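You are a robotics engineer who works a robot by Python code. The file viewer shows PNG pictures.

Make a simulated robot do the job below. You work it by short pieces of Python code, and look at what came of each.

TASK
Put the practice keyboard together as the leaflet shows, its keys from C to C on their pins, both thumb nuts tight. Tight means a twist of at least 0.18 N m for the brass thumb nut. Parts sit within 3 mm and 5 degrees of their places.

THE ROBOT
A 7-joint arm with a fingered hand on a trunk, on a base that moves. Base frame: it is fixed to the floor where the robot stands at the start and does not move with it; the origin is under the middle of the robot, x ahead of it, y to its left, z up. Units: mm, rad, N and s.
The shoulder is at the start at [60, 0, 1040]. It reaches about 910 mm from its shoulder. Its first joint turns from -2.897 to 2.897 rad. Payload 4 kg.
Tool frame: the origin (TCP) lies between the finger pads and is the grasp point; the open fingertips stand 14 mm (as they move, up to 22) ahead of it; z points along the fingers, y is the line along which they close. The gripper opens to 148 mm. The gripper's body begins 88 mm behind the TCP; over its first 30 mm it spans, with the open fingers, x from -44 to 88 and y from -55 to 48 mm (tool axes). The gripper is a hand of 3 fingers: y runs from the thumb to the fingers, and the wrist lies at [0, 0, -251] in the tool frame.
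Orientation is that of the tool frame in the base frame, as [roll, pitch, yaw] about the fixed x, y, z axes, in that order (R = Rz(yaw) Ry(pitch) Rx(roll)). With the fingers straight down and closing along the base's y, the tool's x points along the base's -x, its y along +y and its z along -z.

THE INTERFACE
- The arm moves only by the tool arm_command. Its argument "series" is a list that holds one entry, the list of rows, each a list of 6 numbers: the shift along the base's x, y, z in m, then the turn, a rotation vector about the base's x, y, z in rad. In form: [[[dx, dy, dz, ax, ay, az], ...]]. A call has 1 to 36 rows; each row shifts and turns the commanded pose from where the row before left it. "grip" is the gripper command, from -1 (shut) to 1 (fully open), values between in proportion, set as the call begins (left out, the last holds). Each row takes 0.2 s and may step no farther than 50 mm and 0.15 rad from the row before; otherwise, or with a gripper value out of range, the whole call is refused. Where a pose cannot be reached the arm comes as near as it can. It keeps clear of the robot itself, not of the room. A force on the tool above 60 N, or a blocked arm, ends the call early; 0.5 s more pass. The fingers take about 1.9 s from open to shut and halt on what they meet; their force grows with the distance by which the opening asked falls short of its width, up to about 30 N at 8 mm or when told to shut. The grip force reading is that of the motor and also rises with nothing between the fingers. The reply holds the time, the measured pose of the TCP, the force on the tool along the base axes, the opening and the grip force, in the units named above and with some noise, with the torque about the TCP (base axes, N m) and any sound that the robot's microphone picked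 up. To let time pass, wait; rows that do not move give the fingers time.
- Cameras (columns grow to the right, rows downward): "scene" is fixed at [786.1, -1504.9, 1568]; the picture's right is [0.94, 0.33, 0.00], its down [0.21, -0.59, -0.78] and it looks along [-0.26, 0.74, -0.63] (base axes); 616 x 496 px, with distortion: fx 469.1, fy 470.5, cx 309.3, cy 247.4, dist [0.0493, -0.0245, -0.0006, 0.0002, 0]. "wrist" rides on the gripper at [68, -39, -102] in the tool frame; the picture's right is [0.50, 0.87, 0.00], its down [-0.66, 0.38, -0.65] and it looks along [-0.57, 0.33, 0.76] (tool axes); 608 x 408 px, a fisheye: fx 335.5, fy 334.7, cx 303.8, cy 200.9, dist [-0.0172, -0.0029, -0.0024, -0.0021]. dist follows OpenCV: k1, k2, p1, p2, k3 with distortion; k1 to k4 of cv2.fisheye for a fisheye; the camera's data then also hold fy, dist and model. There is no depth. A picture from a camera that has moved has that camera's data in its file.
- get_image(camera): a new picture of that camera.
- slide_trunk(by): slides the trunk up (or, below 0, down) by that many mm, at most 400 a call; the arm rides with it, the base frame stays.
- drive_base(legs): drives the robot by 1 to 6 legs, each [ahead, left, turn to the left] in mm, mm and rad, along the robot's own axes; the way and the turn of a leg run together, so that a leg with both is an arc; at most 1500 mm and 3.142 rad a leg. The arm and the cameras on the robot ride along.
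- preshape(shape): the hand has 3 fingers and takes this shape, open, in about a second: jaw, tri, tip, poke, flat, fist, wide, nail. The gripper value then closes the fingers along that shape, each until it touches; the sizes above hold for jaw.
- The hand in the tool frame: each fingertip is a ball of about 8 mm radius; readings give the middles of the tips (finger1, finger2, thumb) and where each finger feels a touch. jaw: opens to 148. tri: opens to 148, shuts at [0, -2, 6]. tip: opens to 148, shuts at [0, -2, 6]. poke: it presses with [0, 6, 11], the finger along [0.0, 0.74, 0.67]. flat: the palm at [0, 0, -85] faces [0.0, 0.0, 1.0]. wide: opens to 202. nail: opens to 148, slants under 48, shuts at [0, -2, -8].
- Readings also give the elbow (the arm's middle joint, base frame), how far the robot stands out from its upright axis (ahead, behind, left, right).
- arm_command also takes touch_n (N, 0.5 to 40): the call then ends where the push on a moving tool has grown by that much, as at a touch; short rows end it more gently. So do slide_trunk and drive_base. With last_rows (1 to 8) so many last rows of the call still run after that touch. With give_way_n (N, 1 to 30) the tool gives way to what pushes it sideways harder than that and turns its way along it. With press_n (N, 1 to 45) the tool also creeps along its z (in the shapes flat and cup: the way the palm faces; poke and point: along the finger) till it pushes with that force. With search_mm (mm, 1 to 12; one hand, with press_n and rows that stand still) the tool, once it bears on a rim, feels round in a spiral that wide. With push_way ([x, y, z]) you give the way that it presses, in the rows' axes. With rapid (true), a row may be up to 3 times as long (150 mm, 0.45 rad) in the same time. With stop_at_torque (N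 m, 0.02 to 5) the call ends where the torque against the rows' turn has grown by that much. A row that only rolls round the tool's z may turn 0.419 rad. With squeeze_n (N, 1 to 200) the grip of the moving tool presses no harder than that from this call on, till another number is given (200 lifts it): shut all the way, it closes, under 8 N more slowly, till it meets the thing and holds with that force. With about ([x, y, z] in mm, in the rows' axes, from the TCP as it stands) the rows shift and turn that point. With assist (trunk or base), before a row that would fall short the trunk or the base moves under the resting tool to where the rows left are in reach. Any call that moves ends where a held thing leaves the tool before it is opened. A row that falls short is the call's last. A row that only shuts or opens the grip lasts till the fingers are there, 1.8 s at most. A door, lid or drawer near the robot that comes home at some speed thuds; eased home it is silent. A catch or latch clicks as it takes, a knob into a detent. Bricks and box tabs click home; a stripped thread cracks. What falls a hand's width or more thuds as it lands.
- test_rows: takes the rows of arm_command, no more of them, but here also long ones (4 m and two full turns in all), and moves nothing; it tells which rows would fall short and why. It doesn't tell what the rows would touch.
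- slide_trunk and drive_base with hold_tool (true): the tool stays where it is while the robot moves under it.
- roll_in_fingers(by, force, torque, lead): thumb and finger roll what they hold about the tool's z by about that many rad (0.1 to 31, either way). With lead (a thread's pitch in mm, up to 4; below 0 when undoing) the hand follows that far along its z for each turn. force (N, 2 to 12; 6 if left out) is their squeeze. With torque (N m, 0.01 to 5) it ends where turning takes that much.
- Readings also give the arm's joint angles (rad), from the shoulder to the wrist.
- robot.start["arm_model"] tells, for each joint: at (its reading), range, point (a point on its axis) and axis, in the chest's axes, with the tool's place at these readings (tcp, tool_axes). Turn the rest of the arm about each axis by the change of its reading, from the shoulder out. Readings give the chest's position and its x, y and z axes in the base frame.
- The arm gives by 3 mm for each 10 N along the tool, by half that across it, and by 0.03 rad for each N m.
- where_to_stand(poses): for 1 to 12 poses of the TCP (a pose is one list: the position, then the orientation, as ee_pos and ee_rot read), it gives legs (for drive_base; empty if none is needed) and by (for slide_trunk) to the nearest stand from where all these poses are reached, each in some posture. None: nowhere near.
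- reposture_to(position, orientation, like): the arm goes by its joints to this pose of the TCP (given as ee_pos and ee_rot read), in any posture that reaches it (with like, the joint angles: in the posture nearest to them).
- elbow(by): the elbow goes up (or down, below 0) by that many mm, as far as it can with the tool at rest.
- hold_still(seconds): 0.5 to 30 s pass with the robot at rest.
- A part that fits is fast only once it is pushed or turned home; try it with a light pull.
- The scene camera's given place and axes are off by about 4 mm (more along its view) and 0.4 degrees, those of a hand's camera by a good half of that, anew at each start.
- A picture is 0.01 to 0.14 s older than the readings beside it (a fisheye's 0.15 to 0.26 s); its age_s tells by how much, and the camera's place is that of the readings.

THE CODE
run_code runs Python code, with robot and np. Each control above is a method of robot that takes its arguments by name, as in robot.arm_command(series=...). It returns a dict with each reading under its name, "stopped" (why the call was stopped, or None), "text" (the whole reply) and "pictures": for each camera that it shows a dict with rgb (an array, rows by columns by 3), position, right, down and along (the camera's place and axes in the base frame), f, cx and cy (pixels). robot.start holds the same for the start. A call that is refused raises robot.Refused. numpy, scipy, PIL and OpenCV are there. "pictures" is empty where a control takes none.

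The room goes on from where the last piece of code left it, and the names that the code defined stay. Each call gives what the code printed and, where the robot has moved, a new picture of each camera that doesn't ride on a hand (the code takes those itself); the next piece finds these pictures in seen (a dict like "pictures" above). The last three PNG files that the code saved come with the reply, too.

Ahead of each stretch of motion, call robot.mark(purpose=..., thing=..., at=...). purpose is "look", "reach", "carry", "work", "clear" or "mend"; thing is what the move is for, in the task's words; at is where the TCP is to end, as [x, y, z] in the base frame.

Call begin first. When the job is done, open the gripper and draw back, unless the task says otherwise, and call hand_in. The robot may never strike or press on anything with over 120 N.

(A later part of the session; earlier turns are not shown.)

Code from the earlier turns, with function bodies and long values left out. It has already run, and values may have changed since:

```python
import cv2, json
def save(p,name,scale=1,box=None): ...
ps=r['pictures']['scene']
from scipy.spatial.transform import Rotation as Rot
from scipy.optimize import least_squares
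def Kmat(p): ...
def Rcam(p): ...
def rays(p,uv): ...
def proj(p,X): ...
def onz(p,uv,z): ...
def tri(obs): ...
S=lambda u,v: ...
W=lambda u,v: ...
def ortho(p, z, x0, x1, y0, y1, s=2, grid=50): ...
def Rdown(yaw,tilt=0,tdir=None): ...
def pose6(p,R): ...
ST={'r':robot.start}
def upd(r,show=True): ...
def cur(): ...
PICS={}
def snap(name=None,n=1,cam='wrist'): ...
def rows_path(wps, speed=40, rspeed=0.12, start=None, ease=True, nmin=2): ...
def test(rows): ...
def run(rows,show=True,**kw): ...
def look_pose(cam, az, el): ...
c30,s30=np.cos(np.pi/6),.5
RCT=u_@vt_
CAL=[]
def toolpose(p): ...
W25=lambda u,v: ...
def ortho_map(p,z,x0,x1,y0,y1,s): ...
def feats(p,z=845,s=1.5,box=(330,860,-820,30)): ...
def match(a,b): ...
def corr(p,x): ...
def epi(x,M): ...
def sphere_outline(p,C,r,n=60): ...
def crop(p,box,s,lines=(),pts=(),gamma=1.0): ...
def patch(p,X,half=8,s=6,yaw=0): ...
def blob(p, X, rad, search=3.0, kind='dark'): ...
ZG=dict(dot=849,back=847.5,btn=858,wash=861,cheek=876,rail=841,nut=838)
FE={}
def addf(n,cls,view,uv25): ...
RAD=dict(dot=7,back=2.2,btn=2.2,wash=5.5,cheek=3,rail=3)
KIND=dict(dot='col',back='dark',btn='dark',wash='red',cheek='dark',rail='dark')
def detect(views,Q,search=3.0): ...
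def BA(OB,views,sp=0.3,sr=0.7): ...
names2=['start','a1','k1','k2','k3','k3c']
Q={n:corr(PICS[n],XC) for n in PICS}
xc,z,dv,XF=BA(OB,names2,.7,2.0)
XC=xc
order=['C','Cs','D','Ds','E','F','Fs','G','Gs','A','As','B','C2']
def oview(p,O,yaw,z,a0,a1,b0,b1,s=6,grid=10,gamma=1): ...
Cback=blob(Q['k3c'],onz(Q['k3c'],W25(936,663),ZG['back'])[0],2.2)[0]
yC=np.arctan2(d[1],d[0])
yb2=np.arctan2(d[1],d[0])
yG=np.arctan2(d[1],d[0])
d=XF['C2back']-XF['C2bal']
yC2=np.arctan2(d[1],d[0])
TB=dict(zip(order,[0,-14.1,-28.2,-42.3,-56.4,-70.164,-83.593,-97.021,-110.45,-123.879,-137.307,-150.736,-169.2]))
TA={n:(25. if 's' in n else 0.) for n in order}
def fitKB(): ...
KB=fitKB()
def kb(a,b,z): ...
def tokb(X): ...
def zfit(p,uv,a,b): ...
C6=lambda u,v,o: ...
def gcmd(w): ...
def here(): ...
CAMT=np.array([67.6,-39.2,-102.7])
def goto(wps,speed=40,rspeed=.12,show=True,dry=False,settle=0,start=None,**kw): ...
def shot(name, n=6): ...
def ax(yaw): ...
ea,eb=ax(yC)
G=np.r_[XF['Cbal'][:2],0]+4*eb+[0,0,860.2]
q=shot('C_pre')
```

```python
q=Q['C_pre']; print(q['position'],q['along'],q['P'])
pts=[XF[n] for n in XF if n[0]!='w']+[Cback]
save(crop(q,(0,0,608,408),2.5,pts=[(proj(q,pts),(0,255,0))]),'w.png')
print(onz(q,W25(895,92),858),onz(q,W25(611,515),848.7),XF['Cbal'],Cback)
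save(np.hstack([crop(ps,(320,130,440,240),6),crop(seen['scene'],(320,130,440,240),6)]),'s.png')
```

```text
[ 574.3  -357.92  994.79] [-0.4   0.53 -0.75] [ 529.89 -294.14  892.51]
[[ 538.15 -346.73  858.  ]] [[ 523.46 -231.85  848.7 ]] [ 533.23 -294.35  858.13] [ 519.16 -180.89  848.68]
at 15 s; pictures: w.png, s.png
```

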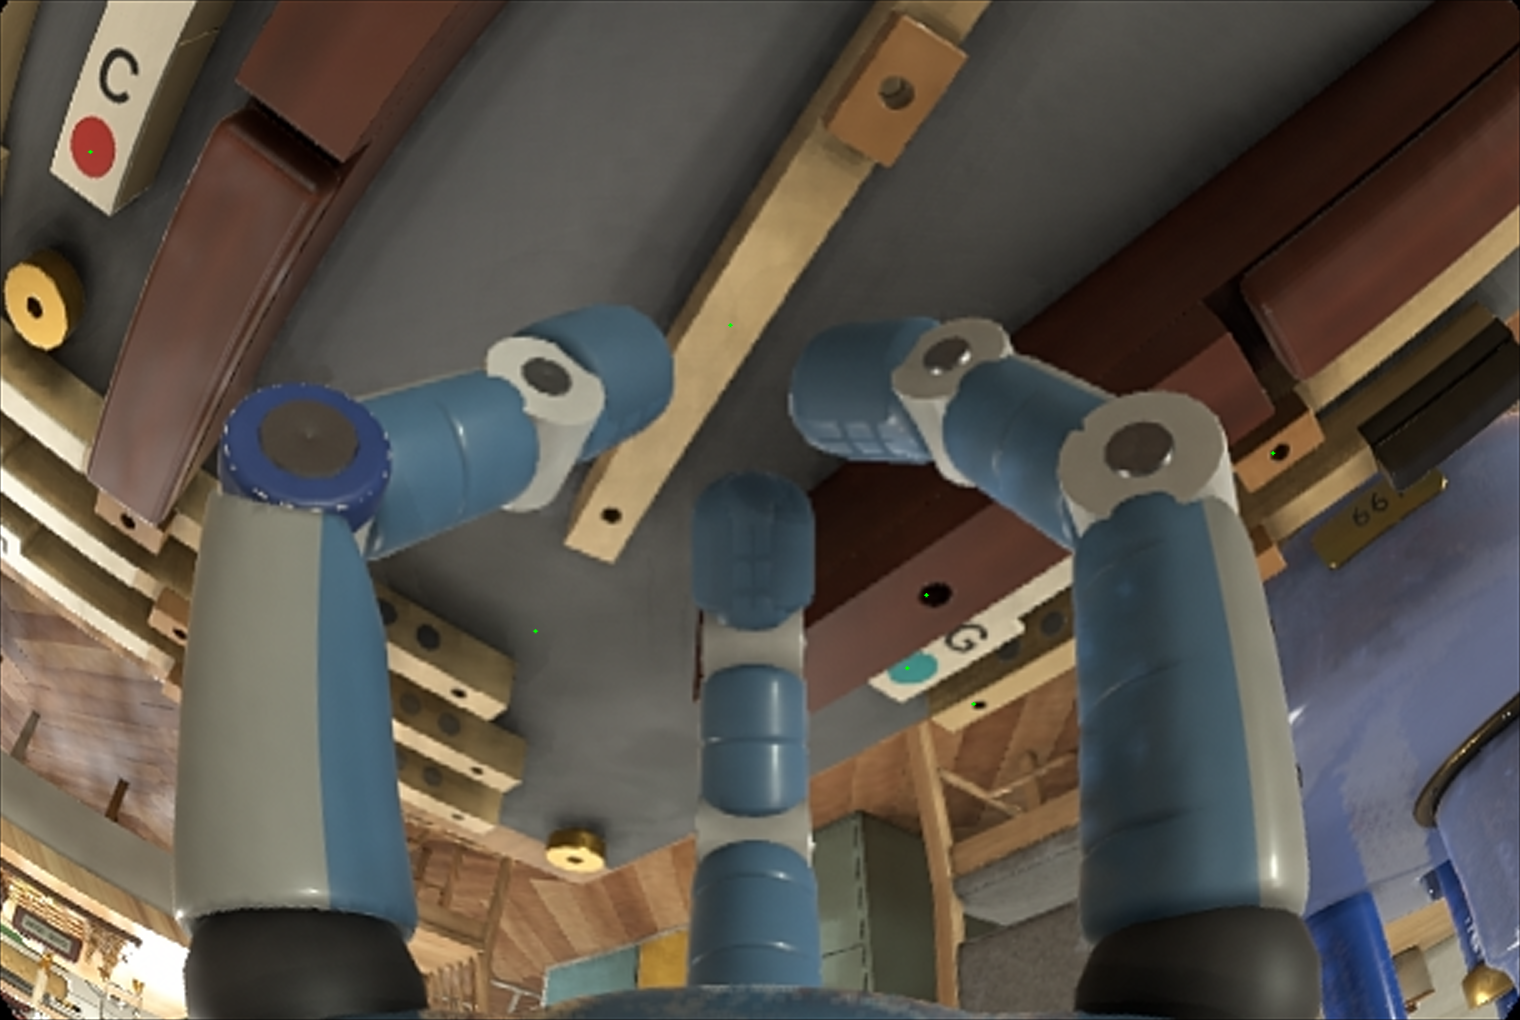

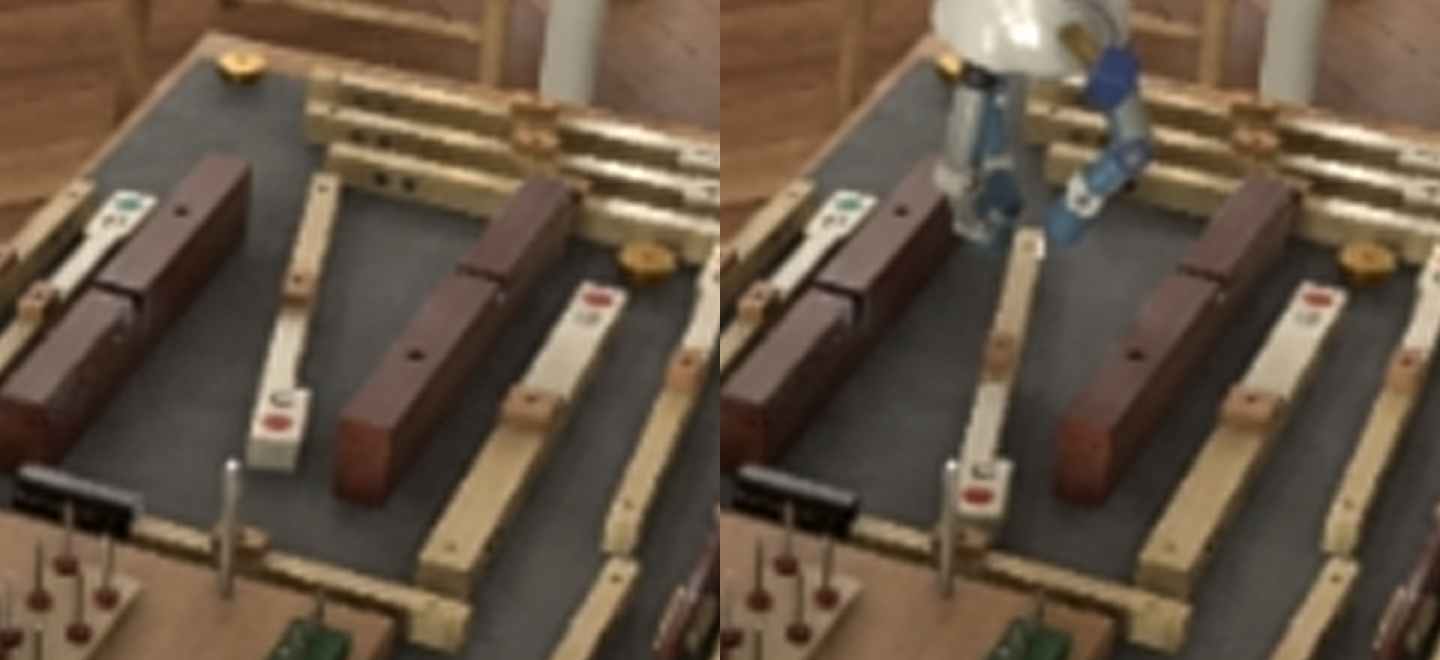

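```python
print(ST['r']['text'])
q=Q['C_pre']; P,R=q['P'],q['R']
lines=[(sphere_outline(q,P+R.apply(t),8),(255,0,0)) for t in q['tips']]
save(crop(q,(180,100,430,270),6,lines),'w.png')
def totool(q,uv,n,d):
    o=q['R'].inv().apply(q['position']-q['P']); r=q['R'].inv().apply(rays(q,uv)); t=(d-o@n)/(r@n); return o+r*t[:,None]
for nm,uv,d in [('dip',(546,376),8),('pip',(310,438),10)]:
    print('thumb',nm,totool(q,W25(*uv),np.array([1,0,0.]),d))
for nm,uv,d in [('dip',(948,356),8),('pip',(1140,449),10)]:
    X=totool(q,W25(*uv),np.array([.5,-.866,0.]),d)[0]; print('f1',nm,X@[.866,.5,0],X[2])
q=Q['k3c']; q['P'],q['R']=toolpose(PICS['k3c'])
for nm,uv,d in [('dip',(228,246),8),('pip',(180,429),10)]:
    print('open thumb',nm,totool(q,W25(*uv),np.array([1,0,0.]),d))
for nm,uv,d in [('dip',(1272,242),8),('pip',(1329,427),10)]:
    X=totool(q,W25(*uv),np.array([.5,-.866,0.]),d)[0]; print('open f1',nm,X@[.866,.5,0],X[2])
save(crop(seen['scene'],(340,90,410,190),10),'s.png')
```

```text
t: 15.1
ee_pos: [529.6, -293.7, 891.9]
ee_rot: [3.14, 0.007, -1.447]
wrist_force: [0.4, -0.6, -0.2]
mean force: [-0.04, 0.05, -0.41]
moment: [0.0, -0.04, 0.02]
width: 30.9
gripper_force: 0.0
shape: jaw
fingertips: [[16.0, 8.8, 4.2], [-15.8, 8.5, 3.5], [0.0, -21.9, 5.8]]
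joint angles: [-2.494, -0.927, -1.744, 1.948, -0.995, 1.211, -2.243]
elbow: [344.2, -545.2, 1236.5]
joints allow a turn about the tool's z of: [5.585, -0.873]
trunk travel left (down, up): [-475.0, 115.0]
robot x, y, heading: [59.1, -371.2, -0.117]
stands out: [535.0, 321.0, 317.0, 313.0]
chest position: [61.0, -375.0, 1039.1]
chest axes: [[0.9937, -0.1125, -0.0001], [0.1125, 0.9937, -0.0001], [0.0001, 0.0001, 1.0]]
thumb dip [[  8.   -32.02 -15.51]]
thumb pip [[ 10.   -52.4  -43.87]]
f1 dip 35.12954861209934 -13.932775530473137
f1 pip 49.89570902881377 -44.99208241251199
open thumb dip [[  8.   -76.77 -18.55]]
open thumb pip [[ 10.   -63.61 -51.23]]
open f1 dip 78.11977535569125 -21.66140371331454
open f1 pip 66.35834005962742 -53.86256566036185
at 15 s; pictures: w.png, s.png
```

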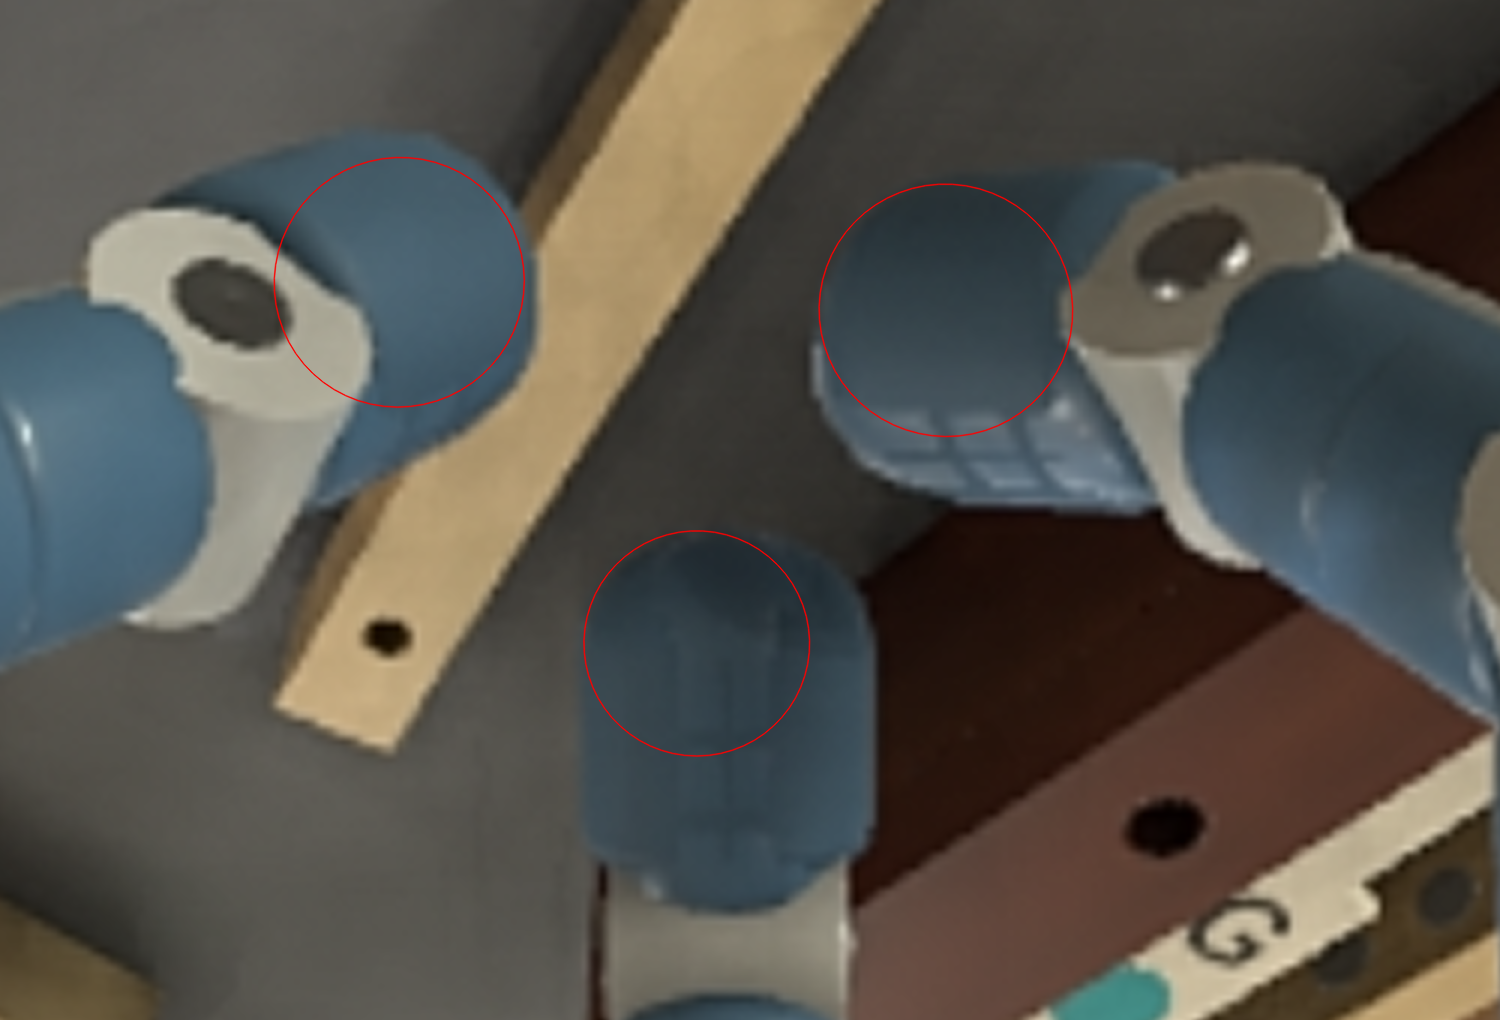

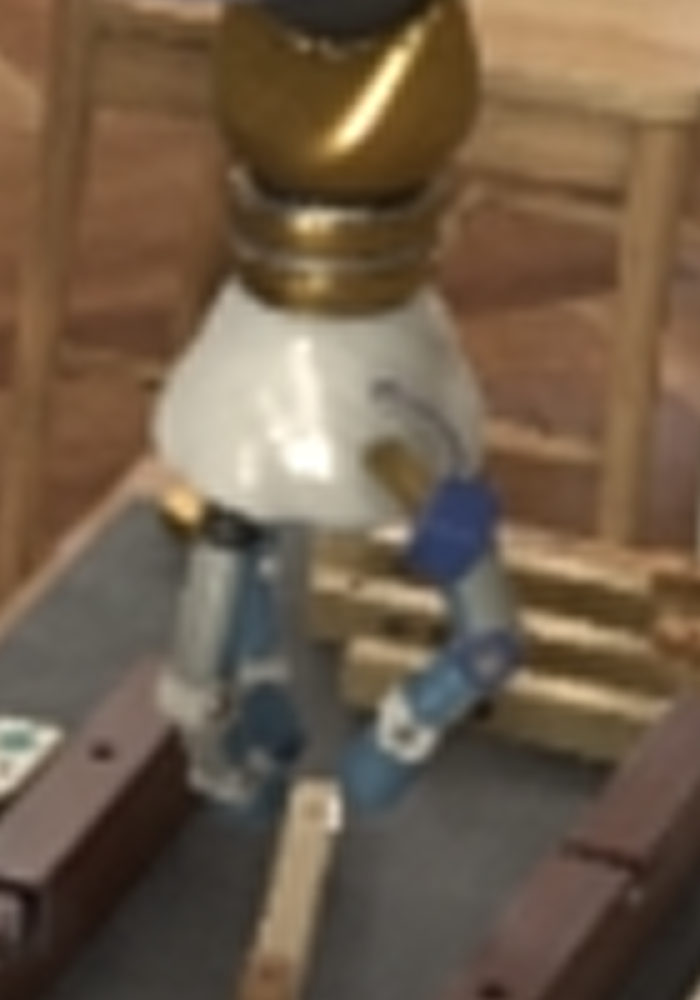

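```python
im=PICS['C_pre']['rgb'].astype(float)
def mirror_u(im,v0,v1,half=28):
    best=[]
    for c in np.arange(297,307,.1):
        d=np.arange(half-10,half,.25); 
        U=np.float32(c+d)[None].repeat(v1-v0,0); V=np.float32(np.arange(v0,v1))[:,None].repeat(len(d),1)
        a=cv2.remap(im.astype(np.float32),U,V,cv2.INTER_LINEAR); b=cv2.remap(im.astype(np.float32),np.float32(2*c)-U,V,cv2.INTER_LINEAR)
        ga=np.linalg.norm(np.diff(a,axis=1),axis=2); gb=np.linalg.norm(np.diff(b,axis=1),axis=2)
        best.append(((ga*gb).sum()/np.sqrt((ga**2).sum()*(gb**2).sum()),c))
    return np.round(max(best),2)
for v0,v1,h in [(205,240,29),(275,315,26),(345,390,30)]: print(mirror_u(im,v0,v1,h))
for n in ['k3c','leaf','k1']:
    for v0,v1,h in [(288,304,23),(320,345,22),(370,390,27)]: print(n,mirror_u(PICS[n]['rgb'],v0,v1,h))
save(np.hstack([crop(PICS['k3c'],(60,70,125,200),7),crop(PICS['k3c'],(485,70,560,200),7)]),'t.png')
```

```text
[  0.86 300.9 ]
[  0.66 301.1 ]
[  0.78 301.4 ]
k3c [  0.68 301.4 ]
k3c [  0.72 301.1 ]
k3c [  0.83 301.1 ]
leaf [  0.64 301.  ]
leaf [  0.79 300.6 ]
leaf [  0.83 301.1 ]
k1 [  0.86 300.9 ]
k1 [  0.76 302.5 ]
k1 [  0.8 301. ]
at 15 s; pictures: t.png
```

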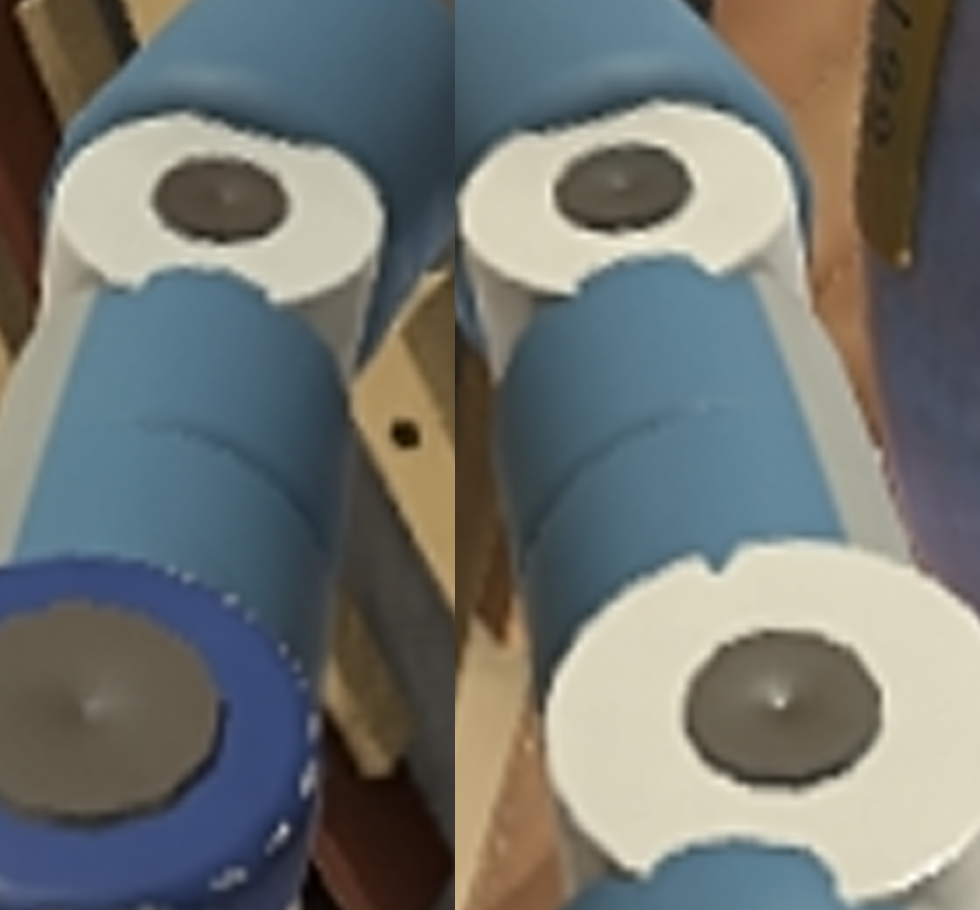

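```python
def toolcam(xc):
    p=dict(PICS['k1']); p['position']=CAMT.copy(); p['right'],p['down'],p['along']=RCT.T; return corr(p,xc)
e2=np.array([-c30,.5,0]); e1=np.array([c30,.5,0]); ez=np.array([0,0,1.])
def finger_res(xc):
    q=toolcam(xc)
    r=(proj(q,[e2*a+ez*b for a,b in [(18.2,4),(35,-14),(50,-45),(82,6),(77,-20),(65,-52)]])[:,0]-301.1)/.4
    n=np.array([.5,-c30,0]); d=rays(q,[508.6,96.3])[0]; X=q['position']+d*(8-q['position']@n)/(d@n)
    Y=np.array([8,-X@e1,X[2]])
    return np.r_[r,(proj(q,Y)[0]-[91.1,98.0])/1.0]
def BA(OB,views,sp=0.3,sr=0.7):
    fn=sorted(set(o[0] for o in OB)); cl=sorted(set(FE[n]['cls'] for n in fn))
    x0=np.r_[XC,[ZG[c] for c in cl],np.zeros(6*len(views)),np.ravel([FE[n]['X'][:2] for n in fn])]
    byv={v:[a for a in OB if a[1]==v] for v in views}
    def unpack(x):
        z=dict(zip(cl,x[6:6+len(cl)])); o=6+len(cl); dv=x[o:o+6*len(views)].reshape(-1,6); xy=x[o+6*len(views):].reshape(-1,2)
        return x[:6],z,dv,{n:np.r_[xy[i],z[FE[n]['cls']]] for i,n in enumerate(fn)}
    def res(x,full=True):
        xc,z,dv,X=unpack(x); r=[]
        for i,v in enumerate(views):
            q=corr(PICS[v],xc+dv[i]); o=byv[v]
            if o: r.append((proj(q,[X[a[0]] for a in o])-[a[2] for a in o]).ravel()/.2)
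        r=np.concatenate(r)
        if not full: return r*.2
        return np.r_[r,xc[:3]/1.5,xc[3:]/3,(dv[:,:3]/sp).ravel(),(dv[:,3:]/sr).ravel(),finger_res(xc)]
    s=least_squares(res,x0,loss='soft_l1')
    print('median px',np.median(abs(res(s.x,False))),'sd',np.sqrt(np.diag(np.linalg.inv(s.jac.T@s.jac)))[:6+len(cl)],finger_res(s.x[:6]))
    return unpack(s.x)
q=Q['C_pre']; extra=[]
for n,uv in [('C2dot',(93,146)),('ch1',(935,595)),('Gbal',(1279,452)),('Gdot',(912,668)),('b1back',(979,705))]:
    f=FE[n]; X=onz(q,W25(*uv),f['X'][2])[0]; Y,uv2,sc=blob(q,X,RAD[f['cls']],2,KIND[f['cls']]); extra.append((n,'C_pre',uv2,sc)); print(n,Y-f['X'])
OB=detect(names2,Q,3.5)+extra; names3=names2+['C_pre']
xc,z,dv,XF=BA(OB,names3,.7,2.0); print(xc,z); print(dv)
for i,v in enumerate(names3): Q[v]=corr(PICS[v],xc+dv[i])
for n in XF: FE[n]['X']=XF[n]
XC=xc; ZG.update(z); KB=fitKB()
q=corr(PICS['C_pre'],XC)
Cbal=blob(q,onz(q,W25(895,92),ZG['btn'])[0],2.3,1.5)[0]; Cback=blob(q,onz(q,W25(611,515),ZG['back'])[0],2.2)[0]; d=Cback-Cbal; yC=np.arctan2(d[1],d[0]); print(Cbal,Cback,yC,np.linalg.norm(d[:2]))
save(np.vstack([oview(q,Cbal,yC,zz,-20,135,-22,22,9) for zz in (ZG['back'],ZG['btn'])]),'t.png')
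```

```text
C2dot [-0.31 -1.41  0.  ]
ch1 [-1.56 -1.3   0.  ]
Gbal [-1.58 -1.54  0.  ]
Gdot [-1.98 -0.62  0.  ]
b1back [-2.22 -0.57  0.  ]
median px 0.05163934662658676 sd [0.71 0.37 1.5  1.4  1.43 1.28 1.67 1.65 1.64 1.66 1.8  1.68] [-1.31 -0.83 -0.35  1.02  0.82  0.36  0.55  0.53]
[-0.3   1.6  -0.06 -0.39  2.47  2.21] {'back': np.float64(848.7133116351672), 'btn': np.float64(858.014677859797), 'cheek': np.float64(874.850270462826), 'dot': np.float64(849.5355195548307), 'rail': np.float64(841.5222413732499), 'wash': np.float64(859.2043854446773)}
[[ 0.76 -0.03  0.15  1.13  0.5   0.47]
 [-0.2   0.38 -0.51 -2.66 -0.21  0.23]
 [-0.72  0.02 -0.06 -0.17  0.5  -0.14]
 [-0.38  0.07  0.65 -1.93 -1.56  5.23]
 [ 1.88 -0.52  0.05  2.88 -0.66  0.16]
 [ 0.08  0.43 -1.13 -1.42  1.17 -0.3 ]
 [-0.21  0.03  0.47  2.36  0.09 -0.06]]
[ 500.68 -565.66   -0.12] 0.35514098493729307
[ 538.63 -345.51  858.01] [ 524.61 -230.87  848.71] 1.6925568825467814 115.48869370569975
at 15 s; pictures: t.png
```

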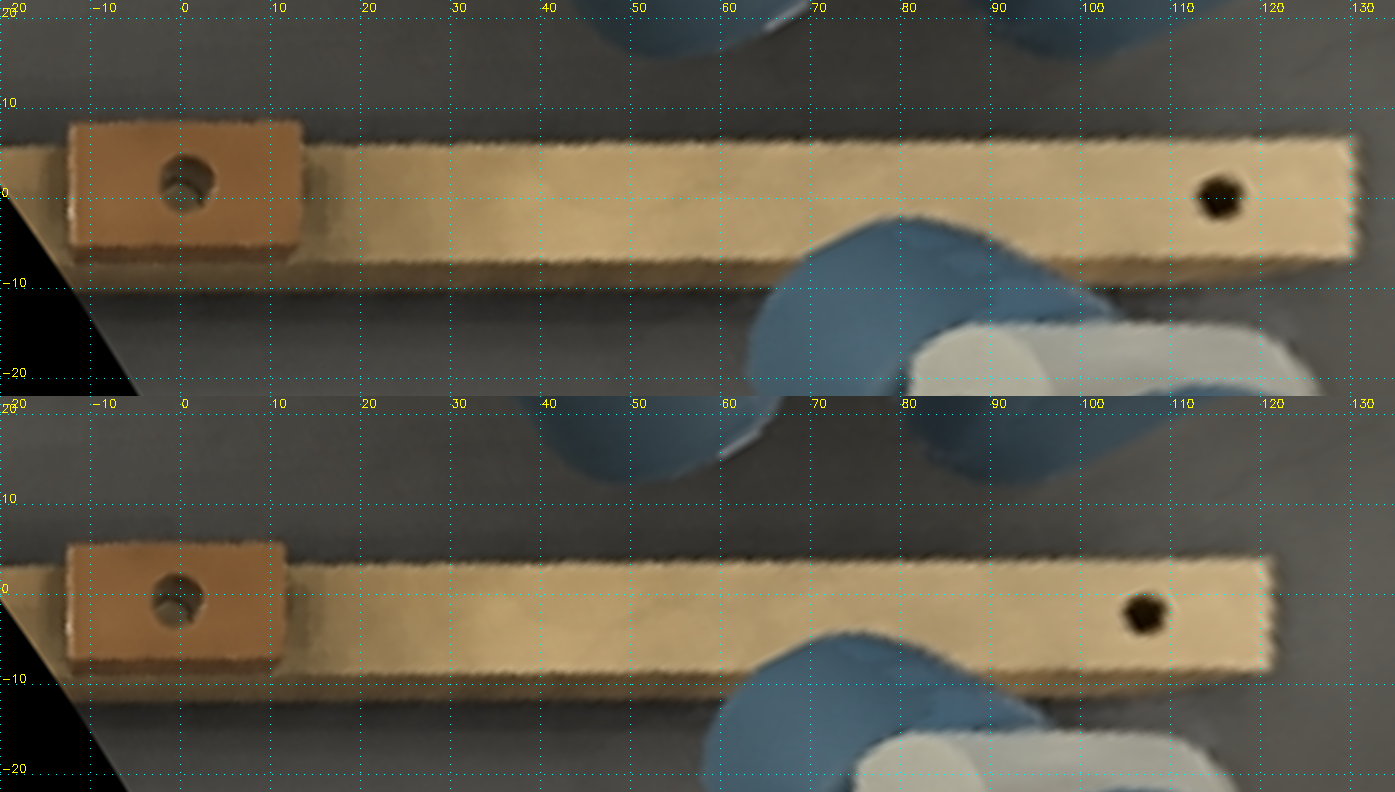

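```python
ea,eb=ax(yC); Cb=Cbal-.3*ea-.7*eb; yC+=.005; ea,eb=ax(yC)
G=np.r_[Cb[:2],857.7]+5.3*eb
robot.mark(purpose='reach',thing='the low C key',at=G.tolist())
goto([(G+[0,8,26],Rdown(yC)),(G+[0,0,14],Rdown(yC)),(G,Rdown(yC))],speed=18,grip=gcmd(44),settle=2)
q=shot('C_pre2')
lines=[(sphere_outline(q,q['P']+q['R'].apply(t),8),(255,0,0)) for t in q['tips']]
save(crop(q,(130,0,480,300),4,lines,pts=[(proj(q,Cb),(0,255,0))]),'w.png')
```

```text
{'t': 16.8, 'stopped': None, 'ee_pos': [533.4, -346.4, 858.3], 'ee_rot': [-3.139, -0.004, -1.447], 'wrist_force': [-0.6, 0.1, 0.1], 'moment': [0.0, -0.02, 0.0], 'width': 44.7, 'gripper_force': 0.1}
err [-0.45 -0.05  0.6 ] [-4.  -2.8 -2.2] j [-2.391, -0.962, -1.806, 1.995, -1.068, 1.15, -2.316] tips [[25.5, 15.3, 5.1], [-26.0, 14.9, 5.5], [-0.1, -30.1, 6.2]]
at 17 s; pictures: scene, w.png
```

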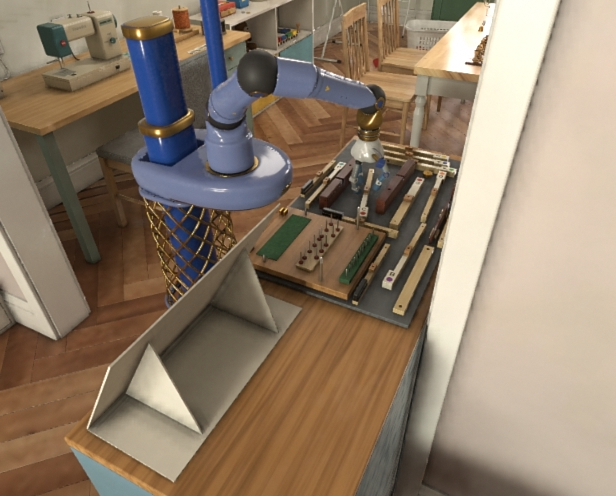

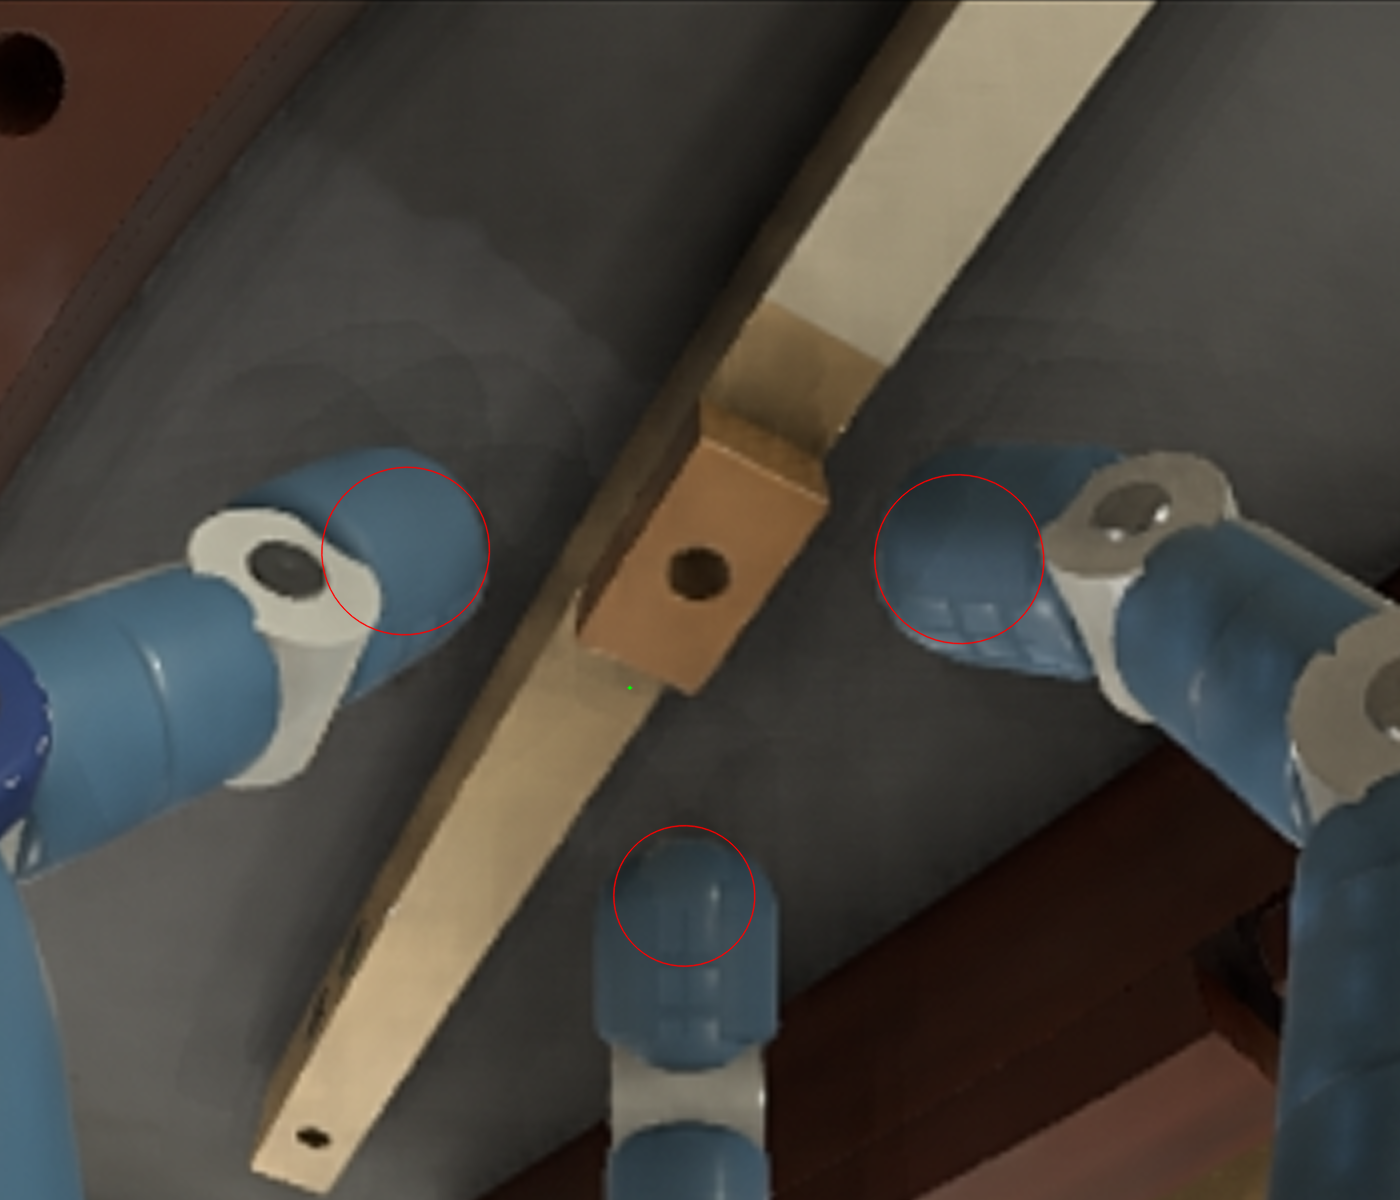

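```python
def holes(q,uvb,uvk):
    b=blob(q,onz(q,uvb,ZG['btn'])[0],2.8,1.5)[0]; k=blob(q,onz(q,uvk,ZG['back'])[0],2.4,3)[0]; d=k-b
    return b,k,np.arctan2(d[1],d[0]),np.linalg.norm(d[:2])
C4=lambda u,v:((u+.5)/4-.5+130,(v+.5)/4-.5)
print(holes(Q['C_pre2'],C4(698,573),C4(313,1137)))
upd(robot.hold_still(seconds=0.5))
q=shot('C_pre3'); print(holes(q,C4(698,573),C4(313,1137)))
save(np.hstack([crop(ps,(320,130,440,240),6),crop(snap(None,4,'scene'),(320,130,440,240),6)]),'s.png')
```

```text
(array([ 541.68, -359.57,  858.01]), array([ 526.96, -244.58,  848.71]), np.float64(1.6981537596796663), np.float64(115.93410552456412))
{'t': 17.3, 'stopped': None, 'ee_pos': [533.5, -346.3, 858.5], 'ee_rot': [-3.139, -0.004, -1.447], 'wrist_force': [0.6, 0.1, -0.5], 'moment': [0.03, 0.0, -0.02], 'width': 44.7, 'gripper_force': 0.1}
(array([ 541.81, -359.35,  858.01]), array([ 527.  , -244.73,  848.71]), np.float64(1.6992877427562767), np.float64(115.57286344189424))
at 17 s; pictures: scene, s.png
```

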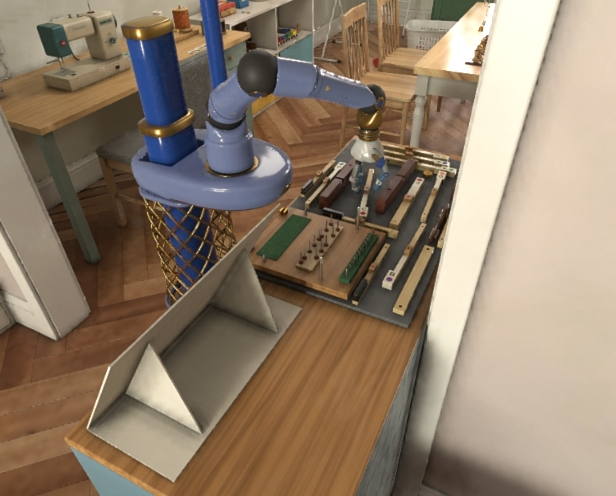

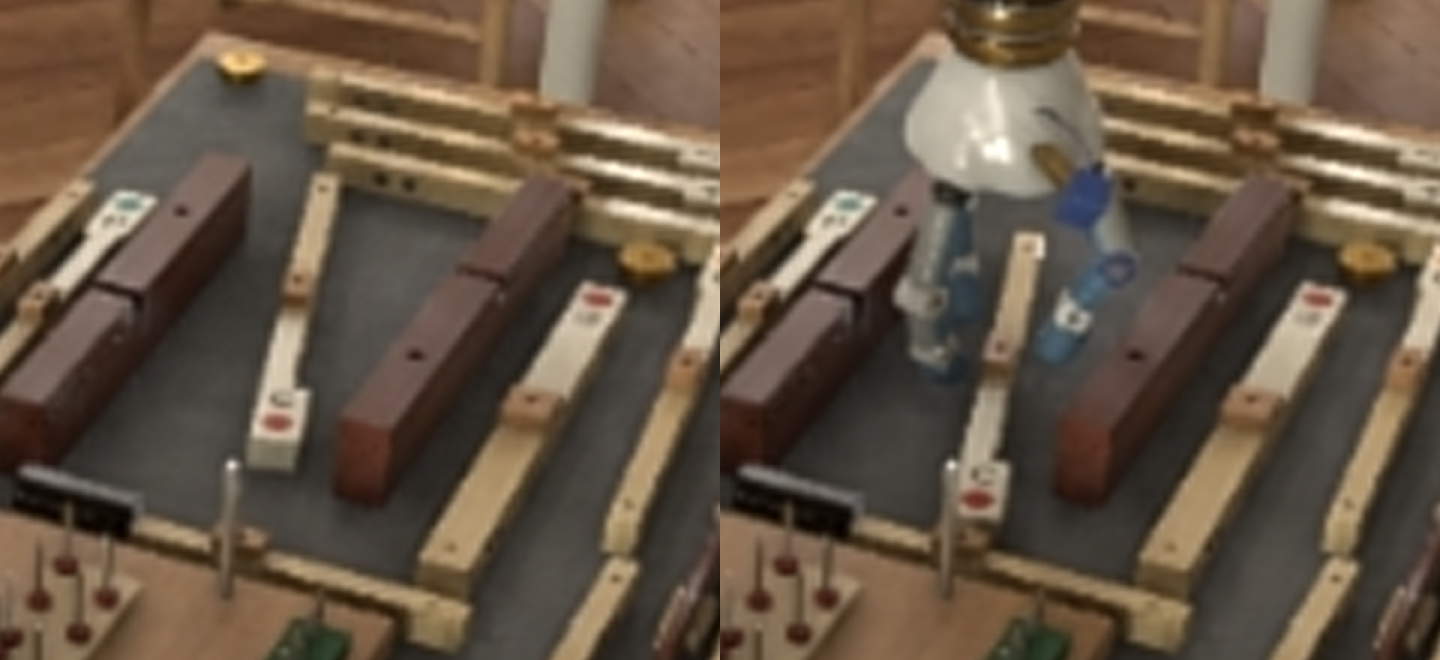

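```python
from scipy.ndimage import map_coordinates, gaussian_filter
def finger_mask(q,grow=3.0):
    m=np.zeros((408,608),np.uint8); P,R=q['P'],q['R']
    for t,e in zip(q['tips'],(e1,e2,np.array([0,-1.,0]))):
        r=t@e; f=np.clip((r-20)/62,-.2,1)
        ch=[(r,t[2],9),(r+14-19*f,-15-5*f,10),(51+14*f,-44.5-8*f,12),(36,-88,14)]
        for (r0,z0,w0),(r1,z1,w1) in zip(ch[:-1],ch[1:]):
            for s in np.linspace(0,1,7):
                C=P+R.apply(e*(r0+(r1-r0)*s)+ez*(z0+(z1-z0)*s))
                o=sphere_outline(q,C,w0+(w1-w0)*s+grow*.6,24)
                if np.abs(o).max()<3000: cv2.fillConvexPoly(m,o.round().astype(np.int32),1)
    m[388:]=1; m[:2]=1; m[:,:2]=1; m[:,-2:]=1
    return m>0
def seg(p0,p1,step=3.,tag=''):
    p0=np.array(p0,float);p1=np.array(p1,float); return ('s',p0,p1,tag)
def sample(edges,ns):
    P=[];T=[];I=[]
    for i,(e,n) in enumerate(zip(edges,ns)):
        if e[0]=='s':
            s=(np.arange(n)+.5)/n; P.append(e[1]+np.outer(s,e[2]-e[1])); T.append(np.tile((e[2]-e[1])/np.linalg.norm(e[2]-e[1]),(n,1)))
        else:
            t=(np.arange(n)+.5)/n*2*np.pi; P.append(e[1]+e[2]*np.c_[np.cos(t),np.sin(t),0*t]); T.append(np.c_[-np.sin(t),np.cos(t),0*t])
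        I.append(np.full(n,i))
    return np.vstack(P),np.vstack(T),np.concatenate(I)
def counts(edges,step=2.5): return [max(2,int(np.linalg.norm(e[2]-e[1])/step)) if e[0]=='s' else max(10,int(2*np.pi*e[2]/1.5)) for e in edges]
def circ(c,r,tag=''): return ('c',np.array(c,float),r,tag)
def box_hits(o,X,boxes):
    # True where the ray from o to X passes through a box (object frame)
    d=X-o; hit=np.zeros(len(X),bool)
    for lo,hi in boxes:
        with np.errstate(divide='ignore',invalid='ignore'):
            t0=(np.array(lo)-o)/d; t1=(np.array(hi)-o)/d
        tn=np.minimum(t0,t1).max(1); tf=np.maximum(t0,t1).min(1); hit|=(tn<tf)&(tn<1)&(tf>0)
    return hit
def find_edges(q,X,T,rng,mask=None,thr=3.0):
    if 'sm' not in q: q['sm']=[gaussian_filter(255*(q['rgb'][...,c]/255.)**0.85,.55) for c in range(3)]
    uv=proj(q,X); t=proj(q,X+T*.3)-uv; t/=np.linalg.norm(t,axis=1)[:,None]+1e-9; n=np.c_[-t[:,1],t[:,0]]
    s=np.arange(-rng-1,rng+1.01,.25); G=0
    pr=np.zeros((3,len(X),len(s)))
    for o in (-1,0,1):
        U=uv[:,None]+s[None,:,None]*n[:,None]+o*t[:,None]
        for c in range(3): pr[c]+=map_coordinates(q['sm'][c],[U[...,1],U[...,0]],order=1,mode='nearest')/3
    g=np.linalg.norm(pr[:,:,4:]-pr[:,:,:-4],axis=0); s2=s[2:-2]
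    pk=np.zeros_like(g,bool); pk[:,1:-1]=(g[:,1:-1]>=g[:,:-2])&(g[:,1:-1]>g[:,2:])
    sc=np.where(pk,np.sqrt(g)*np.exp(-.5*(s2/(rng*.8))**2),0); i=sc.argmax(1); k=np.arange(len(X))
    idx=np.clip(i[:,None]+np.arange(-3,4),0,len(s2)-1); gw=g[k[:,None],idx]; gw=np.clip(gw-.6*g[k,i][:,None],0,None)
    off=(gw*s2[idx]).sum(1)/(gw.sum(1)+1e-9)
    ok=(sc[k,i]>0)&(g[k,i]>thr)&(uv[:,0]>3)&(uv[:,0]<604)&(uv[:,1]>3)&(uv[:,1]<404)
    if mask is not None: ok&=~mask[np.clip(uv[:,1].round().astype(int),0,407),np.clip(uv[:,0].round().astype(int),0,607)]
    return uv+off[:,None]*n,n,ok,g[k,i]
def efit(model,x0,sig,rngs=(6,4,2.5,1.5,1.5),xprior=None,verbose=False):
    # model(x) -> list of (camera, world points, world tangents, visible flags, mask, edge index)
    x=np.array(x0,float); xp=x.copy() if xprior is None else np.array(xprior,float); sig=np.array(sig,float)
    for rng in rngs:
        ob=[]
        for q,X,T,vis,mask,I in model(x,True):
            uv,n,ok,g=find_edges(q,X,T,rng,mask); ob.append((uv,n,ok&vis,np.clip(g/15,.3,1),I))
        def res(y):
            r=[(np.einsum('ij,ij->i',proj(m[0],m[1][o[2]])-o[0][o[2]],o[1][o[2]])*o[3][o[2]]) for m,o in zip(model(y,False),ob)]
            r=np.concatenate(r); c=max(.25,rng/6)
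            return np.r_[np.sign(r)*np.sqrt(np.log1p((r/c)**2))*c/.6,(y-xp)/sig]
        s=least_squares(res,x,x_scale=sig,max_nfev=25,diff_step=None); x=s.x
    rr=[np.einsum('ij,ij->i',proj(m[0],m[1])-o[0],o[1]) for m,o in zip(model(x,False),ob)]
    allr=np.concatenate([r[o[2]] for r,o in zip(rr,ob)])
    info=dict(n=len(allr),med=np.median(abs(allr)),inl=np.mean(abs(allr)<.5),sd=np.sqrt(np.diag(np.linalg.inv(s.jac.T@s.jac))),ob=ob,rr=rr,cov=np.linalg.inv(s.jac.T@s.jac))
    return x,info
KW={'C':13.1,'Cs':13.1,'D':13.1,'Ds':13.1,'E':13.1,'C2':22.5}; KW.update({n:12.43 for n in ['F','Fs','G','Gs','A','As','B']})
HEAD={n:-(23.5*i+11.75-7.05)-TB[n] for i,n in enumerate([n for n in order if 's' not in n])}
KD=dict(h=18.,hb=28.,hp=19.,lb=12.,ap=-23.,r1=2.75,r2=2.5)
def key_model(n,D=None,w=None):
    D=D or KD; w=(w or KW[n])/2; h,hb,hp,lb=D['h'],D['hb'],D['hp'],D['lb']; blk='s' in n
    aB=105. if blk else 130.; aF=-108. if blk else -85.; aP=-50. if blk else D['ap']; E=[]
    for s in (-1,1):
        E+=[seg((lb+1,s*w,h),(aB,s*w,h),tag='tail'),seg((aP+1,s*w,h),(-lb-1,s*w,h),tag='mid'),seg((-lb,s*w,hb),(lb,s*w,hb),tag='btn'),seg((s*lb,-w,hb),(s*lb,w,hb),tag='btnend'),seg((aF,s*w,0),(aB,s*w,0),tag='bot')]
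        if not blk: E+=[seg((aF,s*w,hp),(aP,s*w,hp),tag='plate')]
    E+=[seg((aB,-w,h),(aB,w,h),tag='end'),circ((0,0,hb),D['r1'],'h1'),circ((aB-15,0,h),D['r2'],'h2')]
    B=[((aF,-w,0),(aB,w,h)),((-lb,-w,h),(lb,w,hb))]
    if blk: B+=[((aF,-w,h),(aP,w,30))]
    else:
        c=HEAD[n]; E+=[seg((aP,-w,hp),(aP,w,hp),tag='plateend'),seg((-130,c-11.25,hp),(-130,c+11.25,hp),tag='front'),circ((-117,c,hp),7.3,'dot')]+[seg((-130,c+s*11.25,hp),(-85,c+s*11.25,hp),tag='head') for s in (-1,1)]
        B+=[((-130,c-11.25,0),(-85,c+11.25,hp))]
    return E,B
def shrink(B,d=.25): return [(np.array(lo)+d,np.array(hi)-d) for lo,hi in B]
def pose_of(x,P0,R0): return P0+R0.apply(x[:3]),R0*Rot.from_rotvec(x[3:6]/1000)
def obj_view(q,Xo,To,I,P,R,B,mask,full):
    vis=~box_hits(R.inv().apply(q['position']-P),Xo,shrink(B)) if full else None
    return (q,P+R.apply(Xo),R.apply(To),vis,mask,I)
def show_fit(q,views,info,box,s,k=0,gamma=1):
    m=views[k]; o=info['ob'][k]; r=info['rr'][k]; uv=proj(m[0],m[1])
    return crop(q,box,s,pts=[(uv[o[2]&(abs(r)<.5)],(0,255,0)),(uv[o[2]&(abs(r)>=.5)],(255,0,0))],gamma=gamma)
# fit the key's dimensions from two close views
q1=Q['C_pre3']; m1=finger_mask(q1); E,B=key_model('C'); ns=counts(E); names_d=['h','hb','hp','lb','ap','r1','r2']
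P0=np.array([541.8,-359.35,830.3]); R0=Rot.from_euler('z',1.699)
def mod(x,full):
    E,B=key_model('C',dict(zip(names_d,x[6:13])),x[13]); Xo,To,I=sample(E,ns); P,R=pose_of(x,P0,R0)
    return [obj_view(q1,Xo,To,I,P,R,B,m1,full)]
x,info=efit(mod,[0]*6+[KD[k] for k in names_d]+[13.1],[3,3,3,2,2,20]+[1,1,1,.01,1,.5,.5,.5])
print(x,info['sd'],info['n'],info['med'],info['inl'])
save(show_fit(q1,mod(x,True),info,(130,0,480,310),4),'t.png')
```

```text
[ -0.38  -0.19   1.01   0.32  -0.12   0.32  17.98  27.3   18.96  12.   -22.93   2.74   2.3   12.93] [0.27 0.12 0.54 1.89 1.89 0.72 0.34 0.37 0.38 0.01 0.19 0.08 0.16 0.07] 254 0.08734827900276565 0.9330708661417323
at 17 s; pictures: t.png
```

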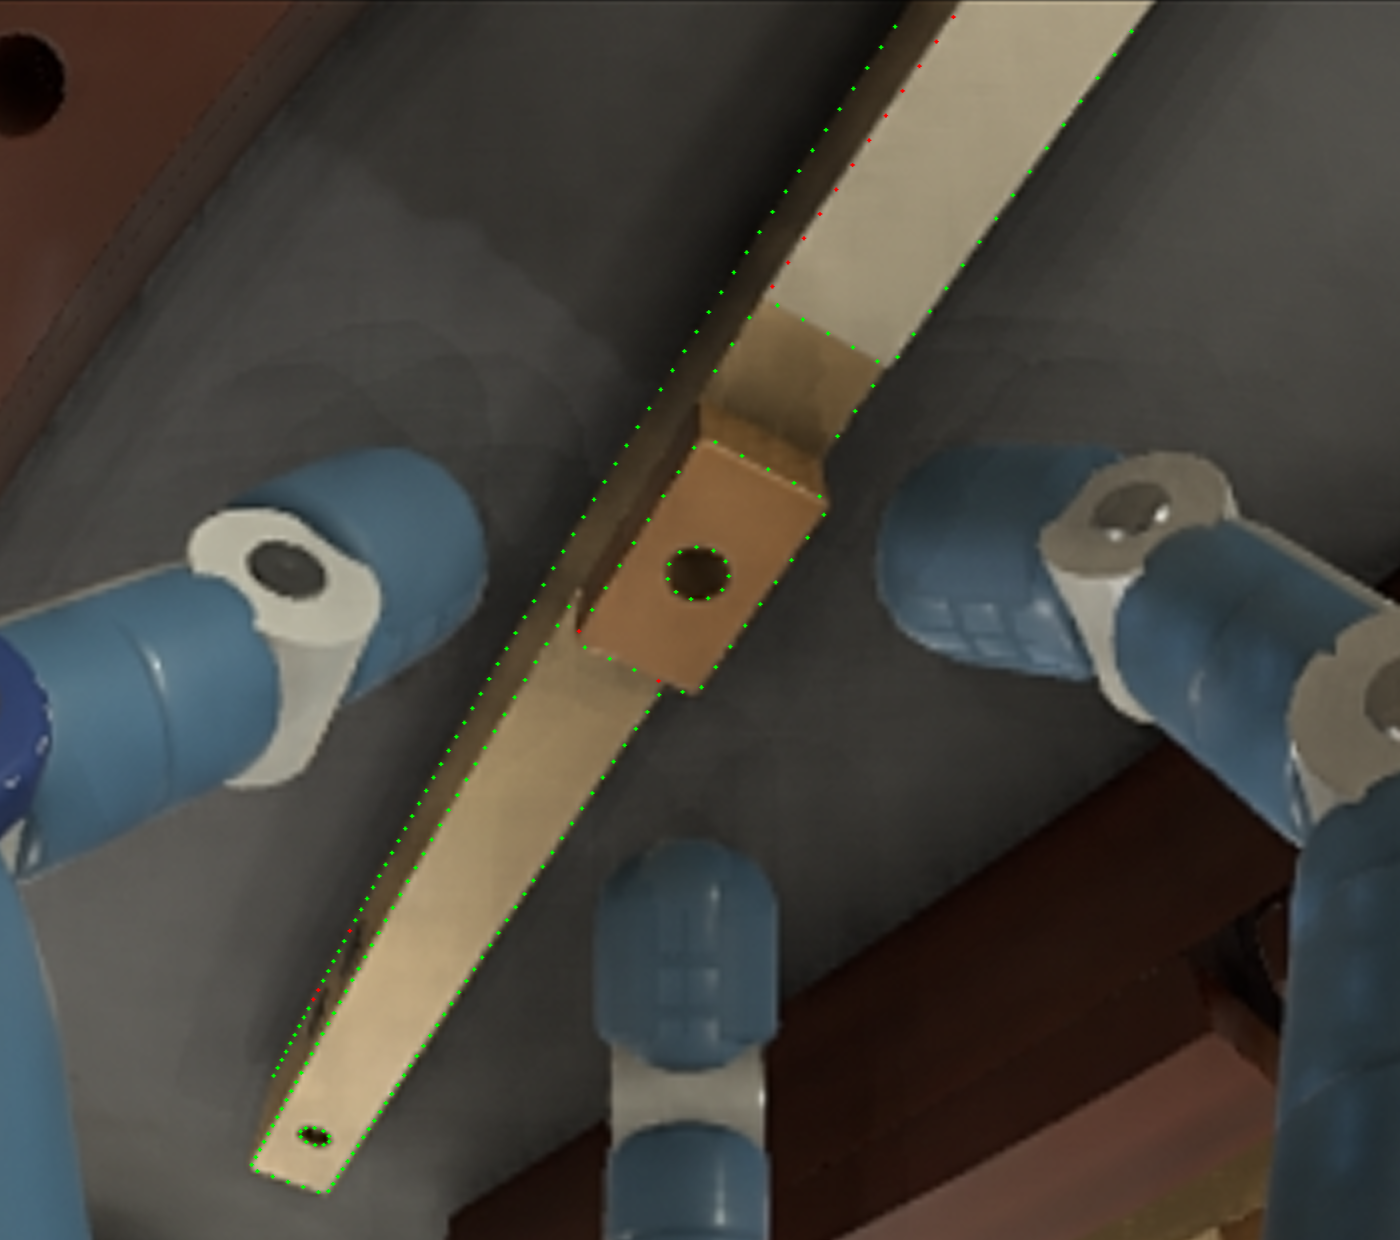

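```python
KD.update(hb=27.3,r2=2.35)
for k in KW: KW[k]-=.15
Pk,Rk_=pose_of(x,P0,R0); yC=Rk_.as_euler('xyz')[2]; ea,eb=ax(yC)
G=np.r_[Pk[:2],858.8]+4.8*eb
robot.mark(purpose='reach',thing='the low C key',at=G.tolist())
goto([(G,Rdown(yC))],speed=12)
r=upd(robot.arm_command(series=[[[0]*6]],grip=-1,squeeze_n=15)); print(r['text'])
q=shot('C_grip'); save(crop(q,(130,0,480,310),4),'w.png')
```

```text
{'t': 18.3, 'stopped': None, 'ee_pos': [537.5, -359.4, 858.0], 'ee_rot': [3.141, 0.005, -1.438], 'wrist_force': [0.3, 0.2, -0.2], 'moment': [0.03, 0.01, 0.04], 'width': 44.7, 'gripper_force': 0.0}
err [ 0.32  0.47 -0.3 ] [4.8 0.6 4.3] j [-2.358, -0.974, -1.803, 1.981, -1.066, 1.157, -2.368] tips [[25.5, 15.3, 5.1], [-26.0, 14.9, 5.5], [-0.1, -30.1, 6.2]]
{'t': 20.2, 'stopped': None, 'ee_pos': [537.3, -359.2, 857.8], 'ee_rot': [3.141, 0.005, -1.438], 'wrist_force': [-0.1, 1.0, 0.3], 'moment': [0.01, 0.03, 0.0], 'width': 16.2, 'gripper_force': 15.0}
t: 20.2
ee_pos: [537.3, -359.2, 857.8]
ee_rot: [3.141, 0.005, -1.438]
wrist_force: [-0.1, 1.0, 0.3]
mean force: [0.2, 0.05, 0.21]
moment: [0.01, 0.03, 0.0]
width: 16.2
gripper_force: 15.0
shape: jaw
fingertips: [[8.3, 8.9, 2.3], [-5.1, 9.1, 1.9], [-0.4, -15.2, 5.9]]
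touch: [[6.0, 3.4, 5.5], [-4.3, 4.2, 5.2], [0.2, -9.5, 5.9]]
joint angles: [-2.358, -0.974, -1.803, 1.981, -1.066, 1.157, -2.368]
elbow: [323.0, -577.6, 1222.8]
joints allow a turn about the tool's z of: [5.76, -0.698]
trunk travel left (down, up): [-475.0, 115.0]
robot x, y, heading: [59.1, -371.2, -0.117]
stands out: [550.0, 321.0, 317.0, 313.0]
chest position: [61.0, -375.0, 1038.9]
chest axes: [[0.9936, -0.1125, -0.0001], [0.1125, 0.9936, 0.0], [0.0001, 0.0, 1.0]]
at 20 s; pictures: scene, w.png
```

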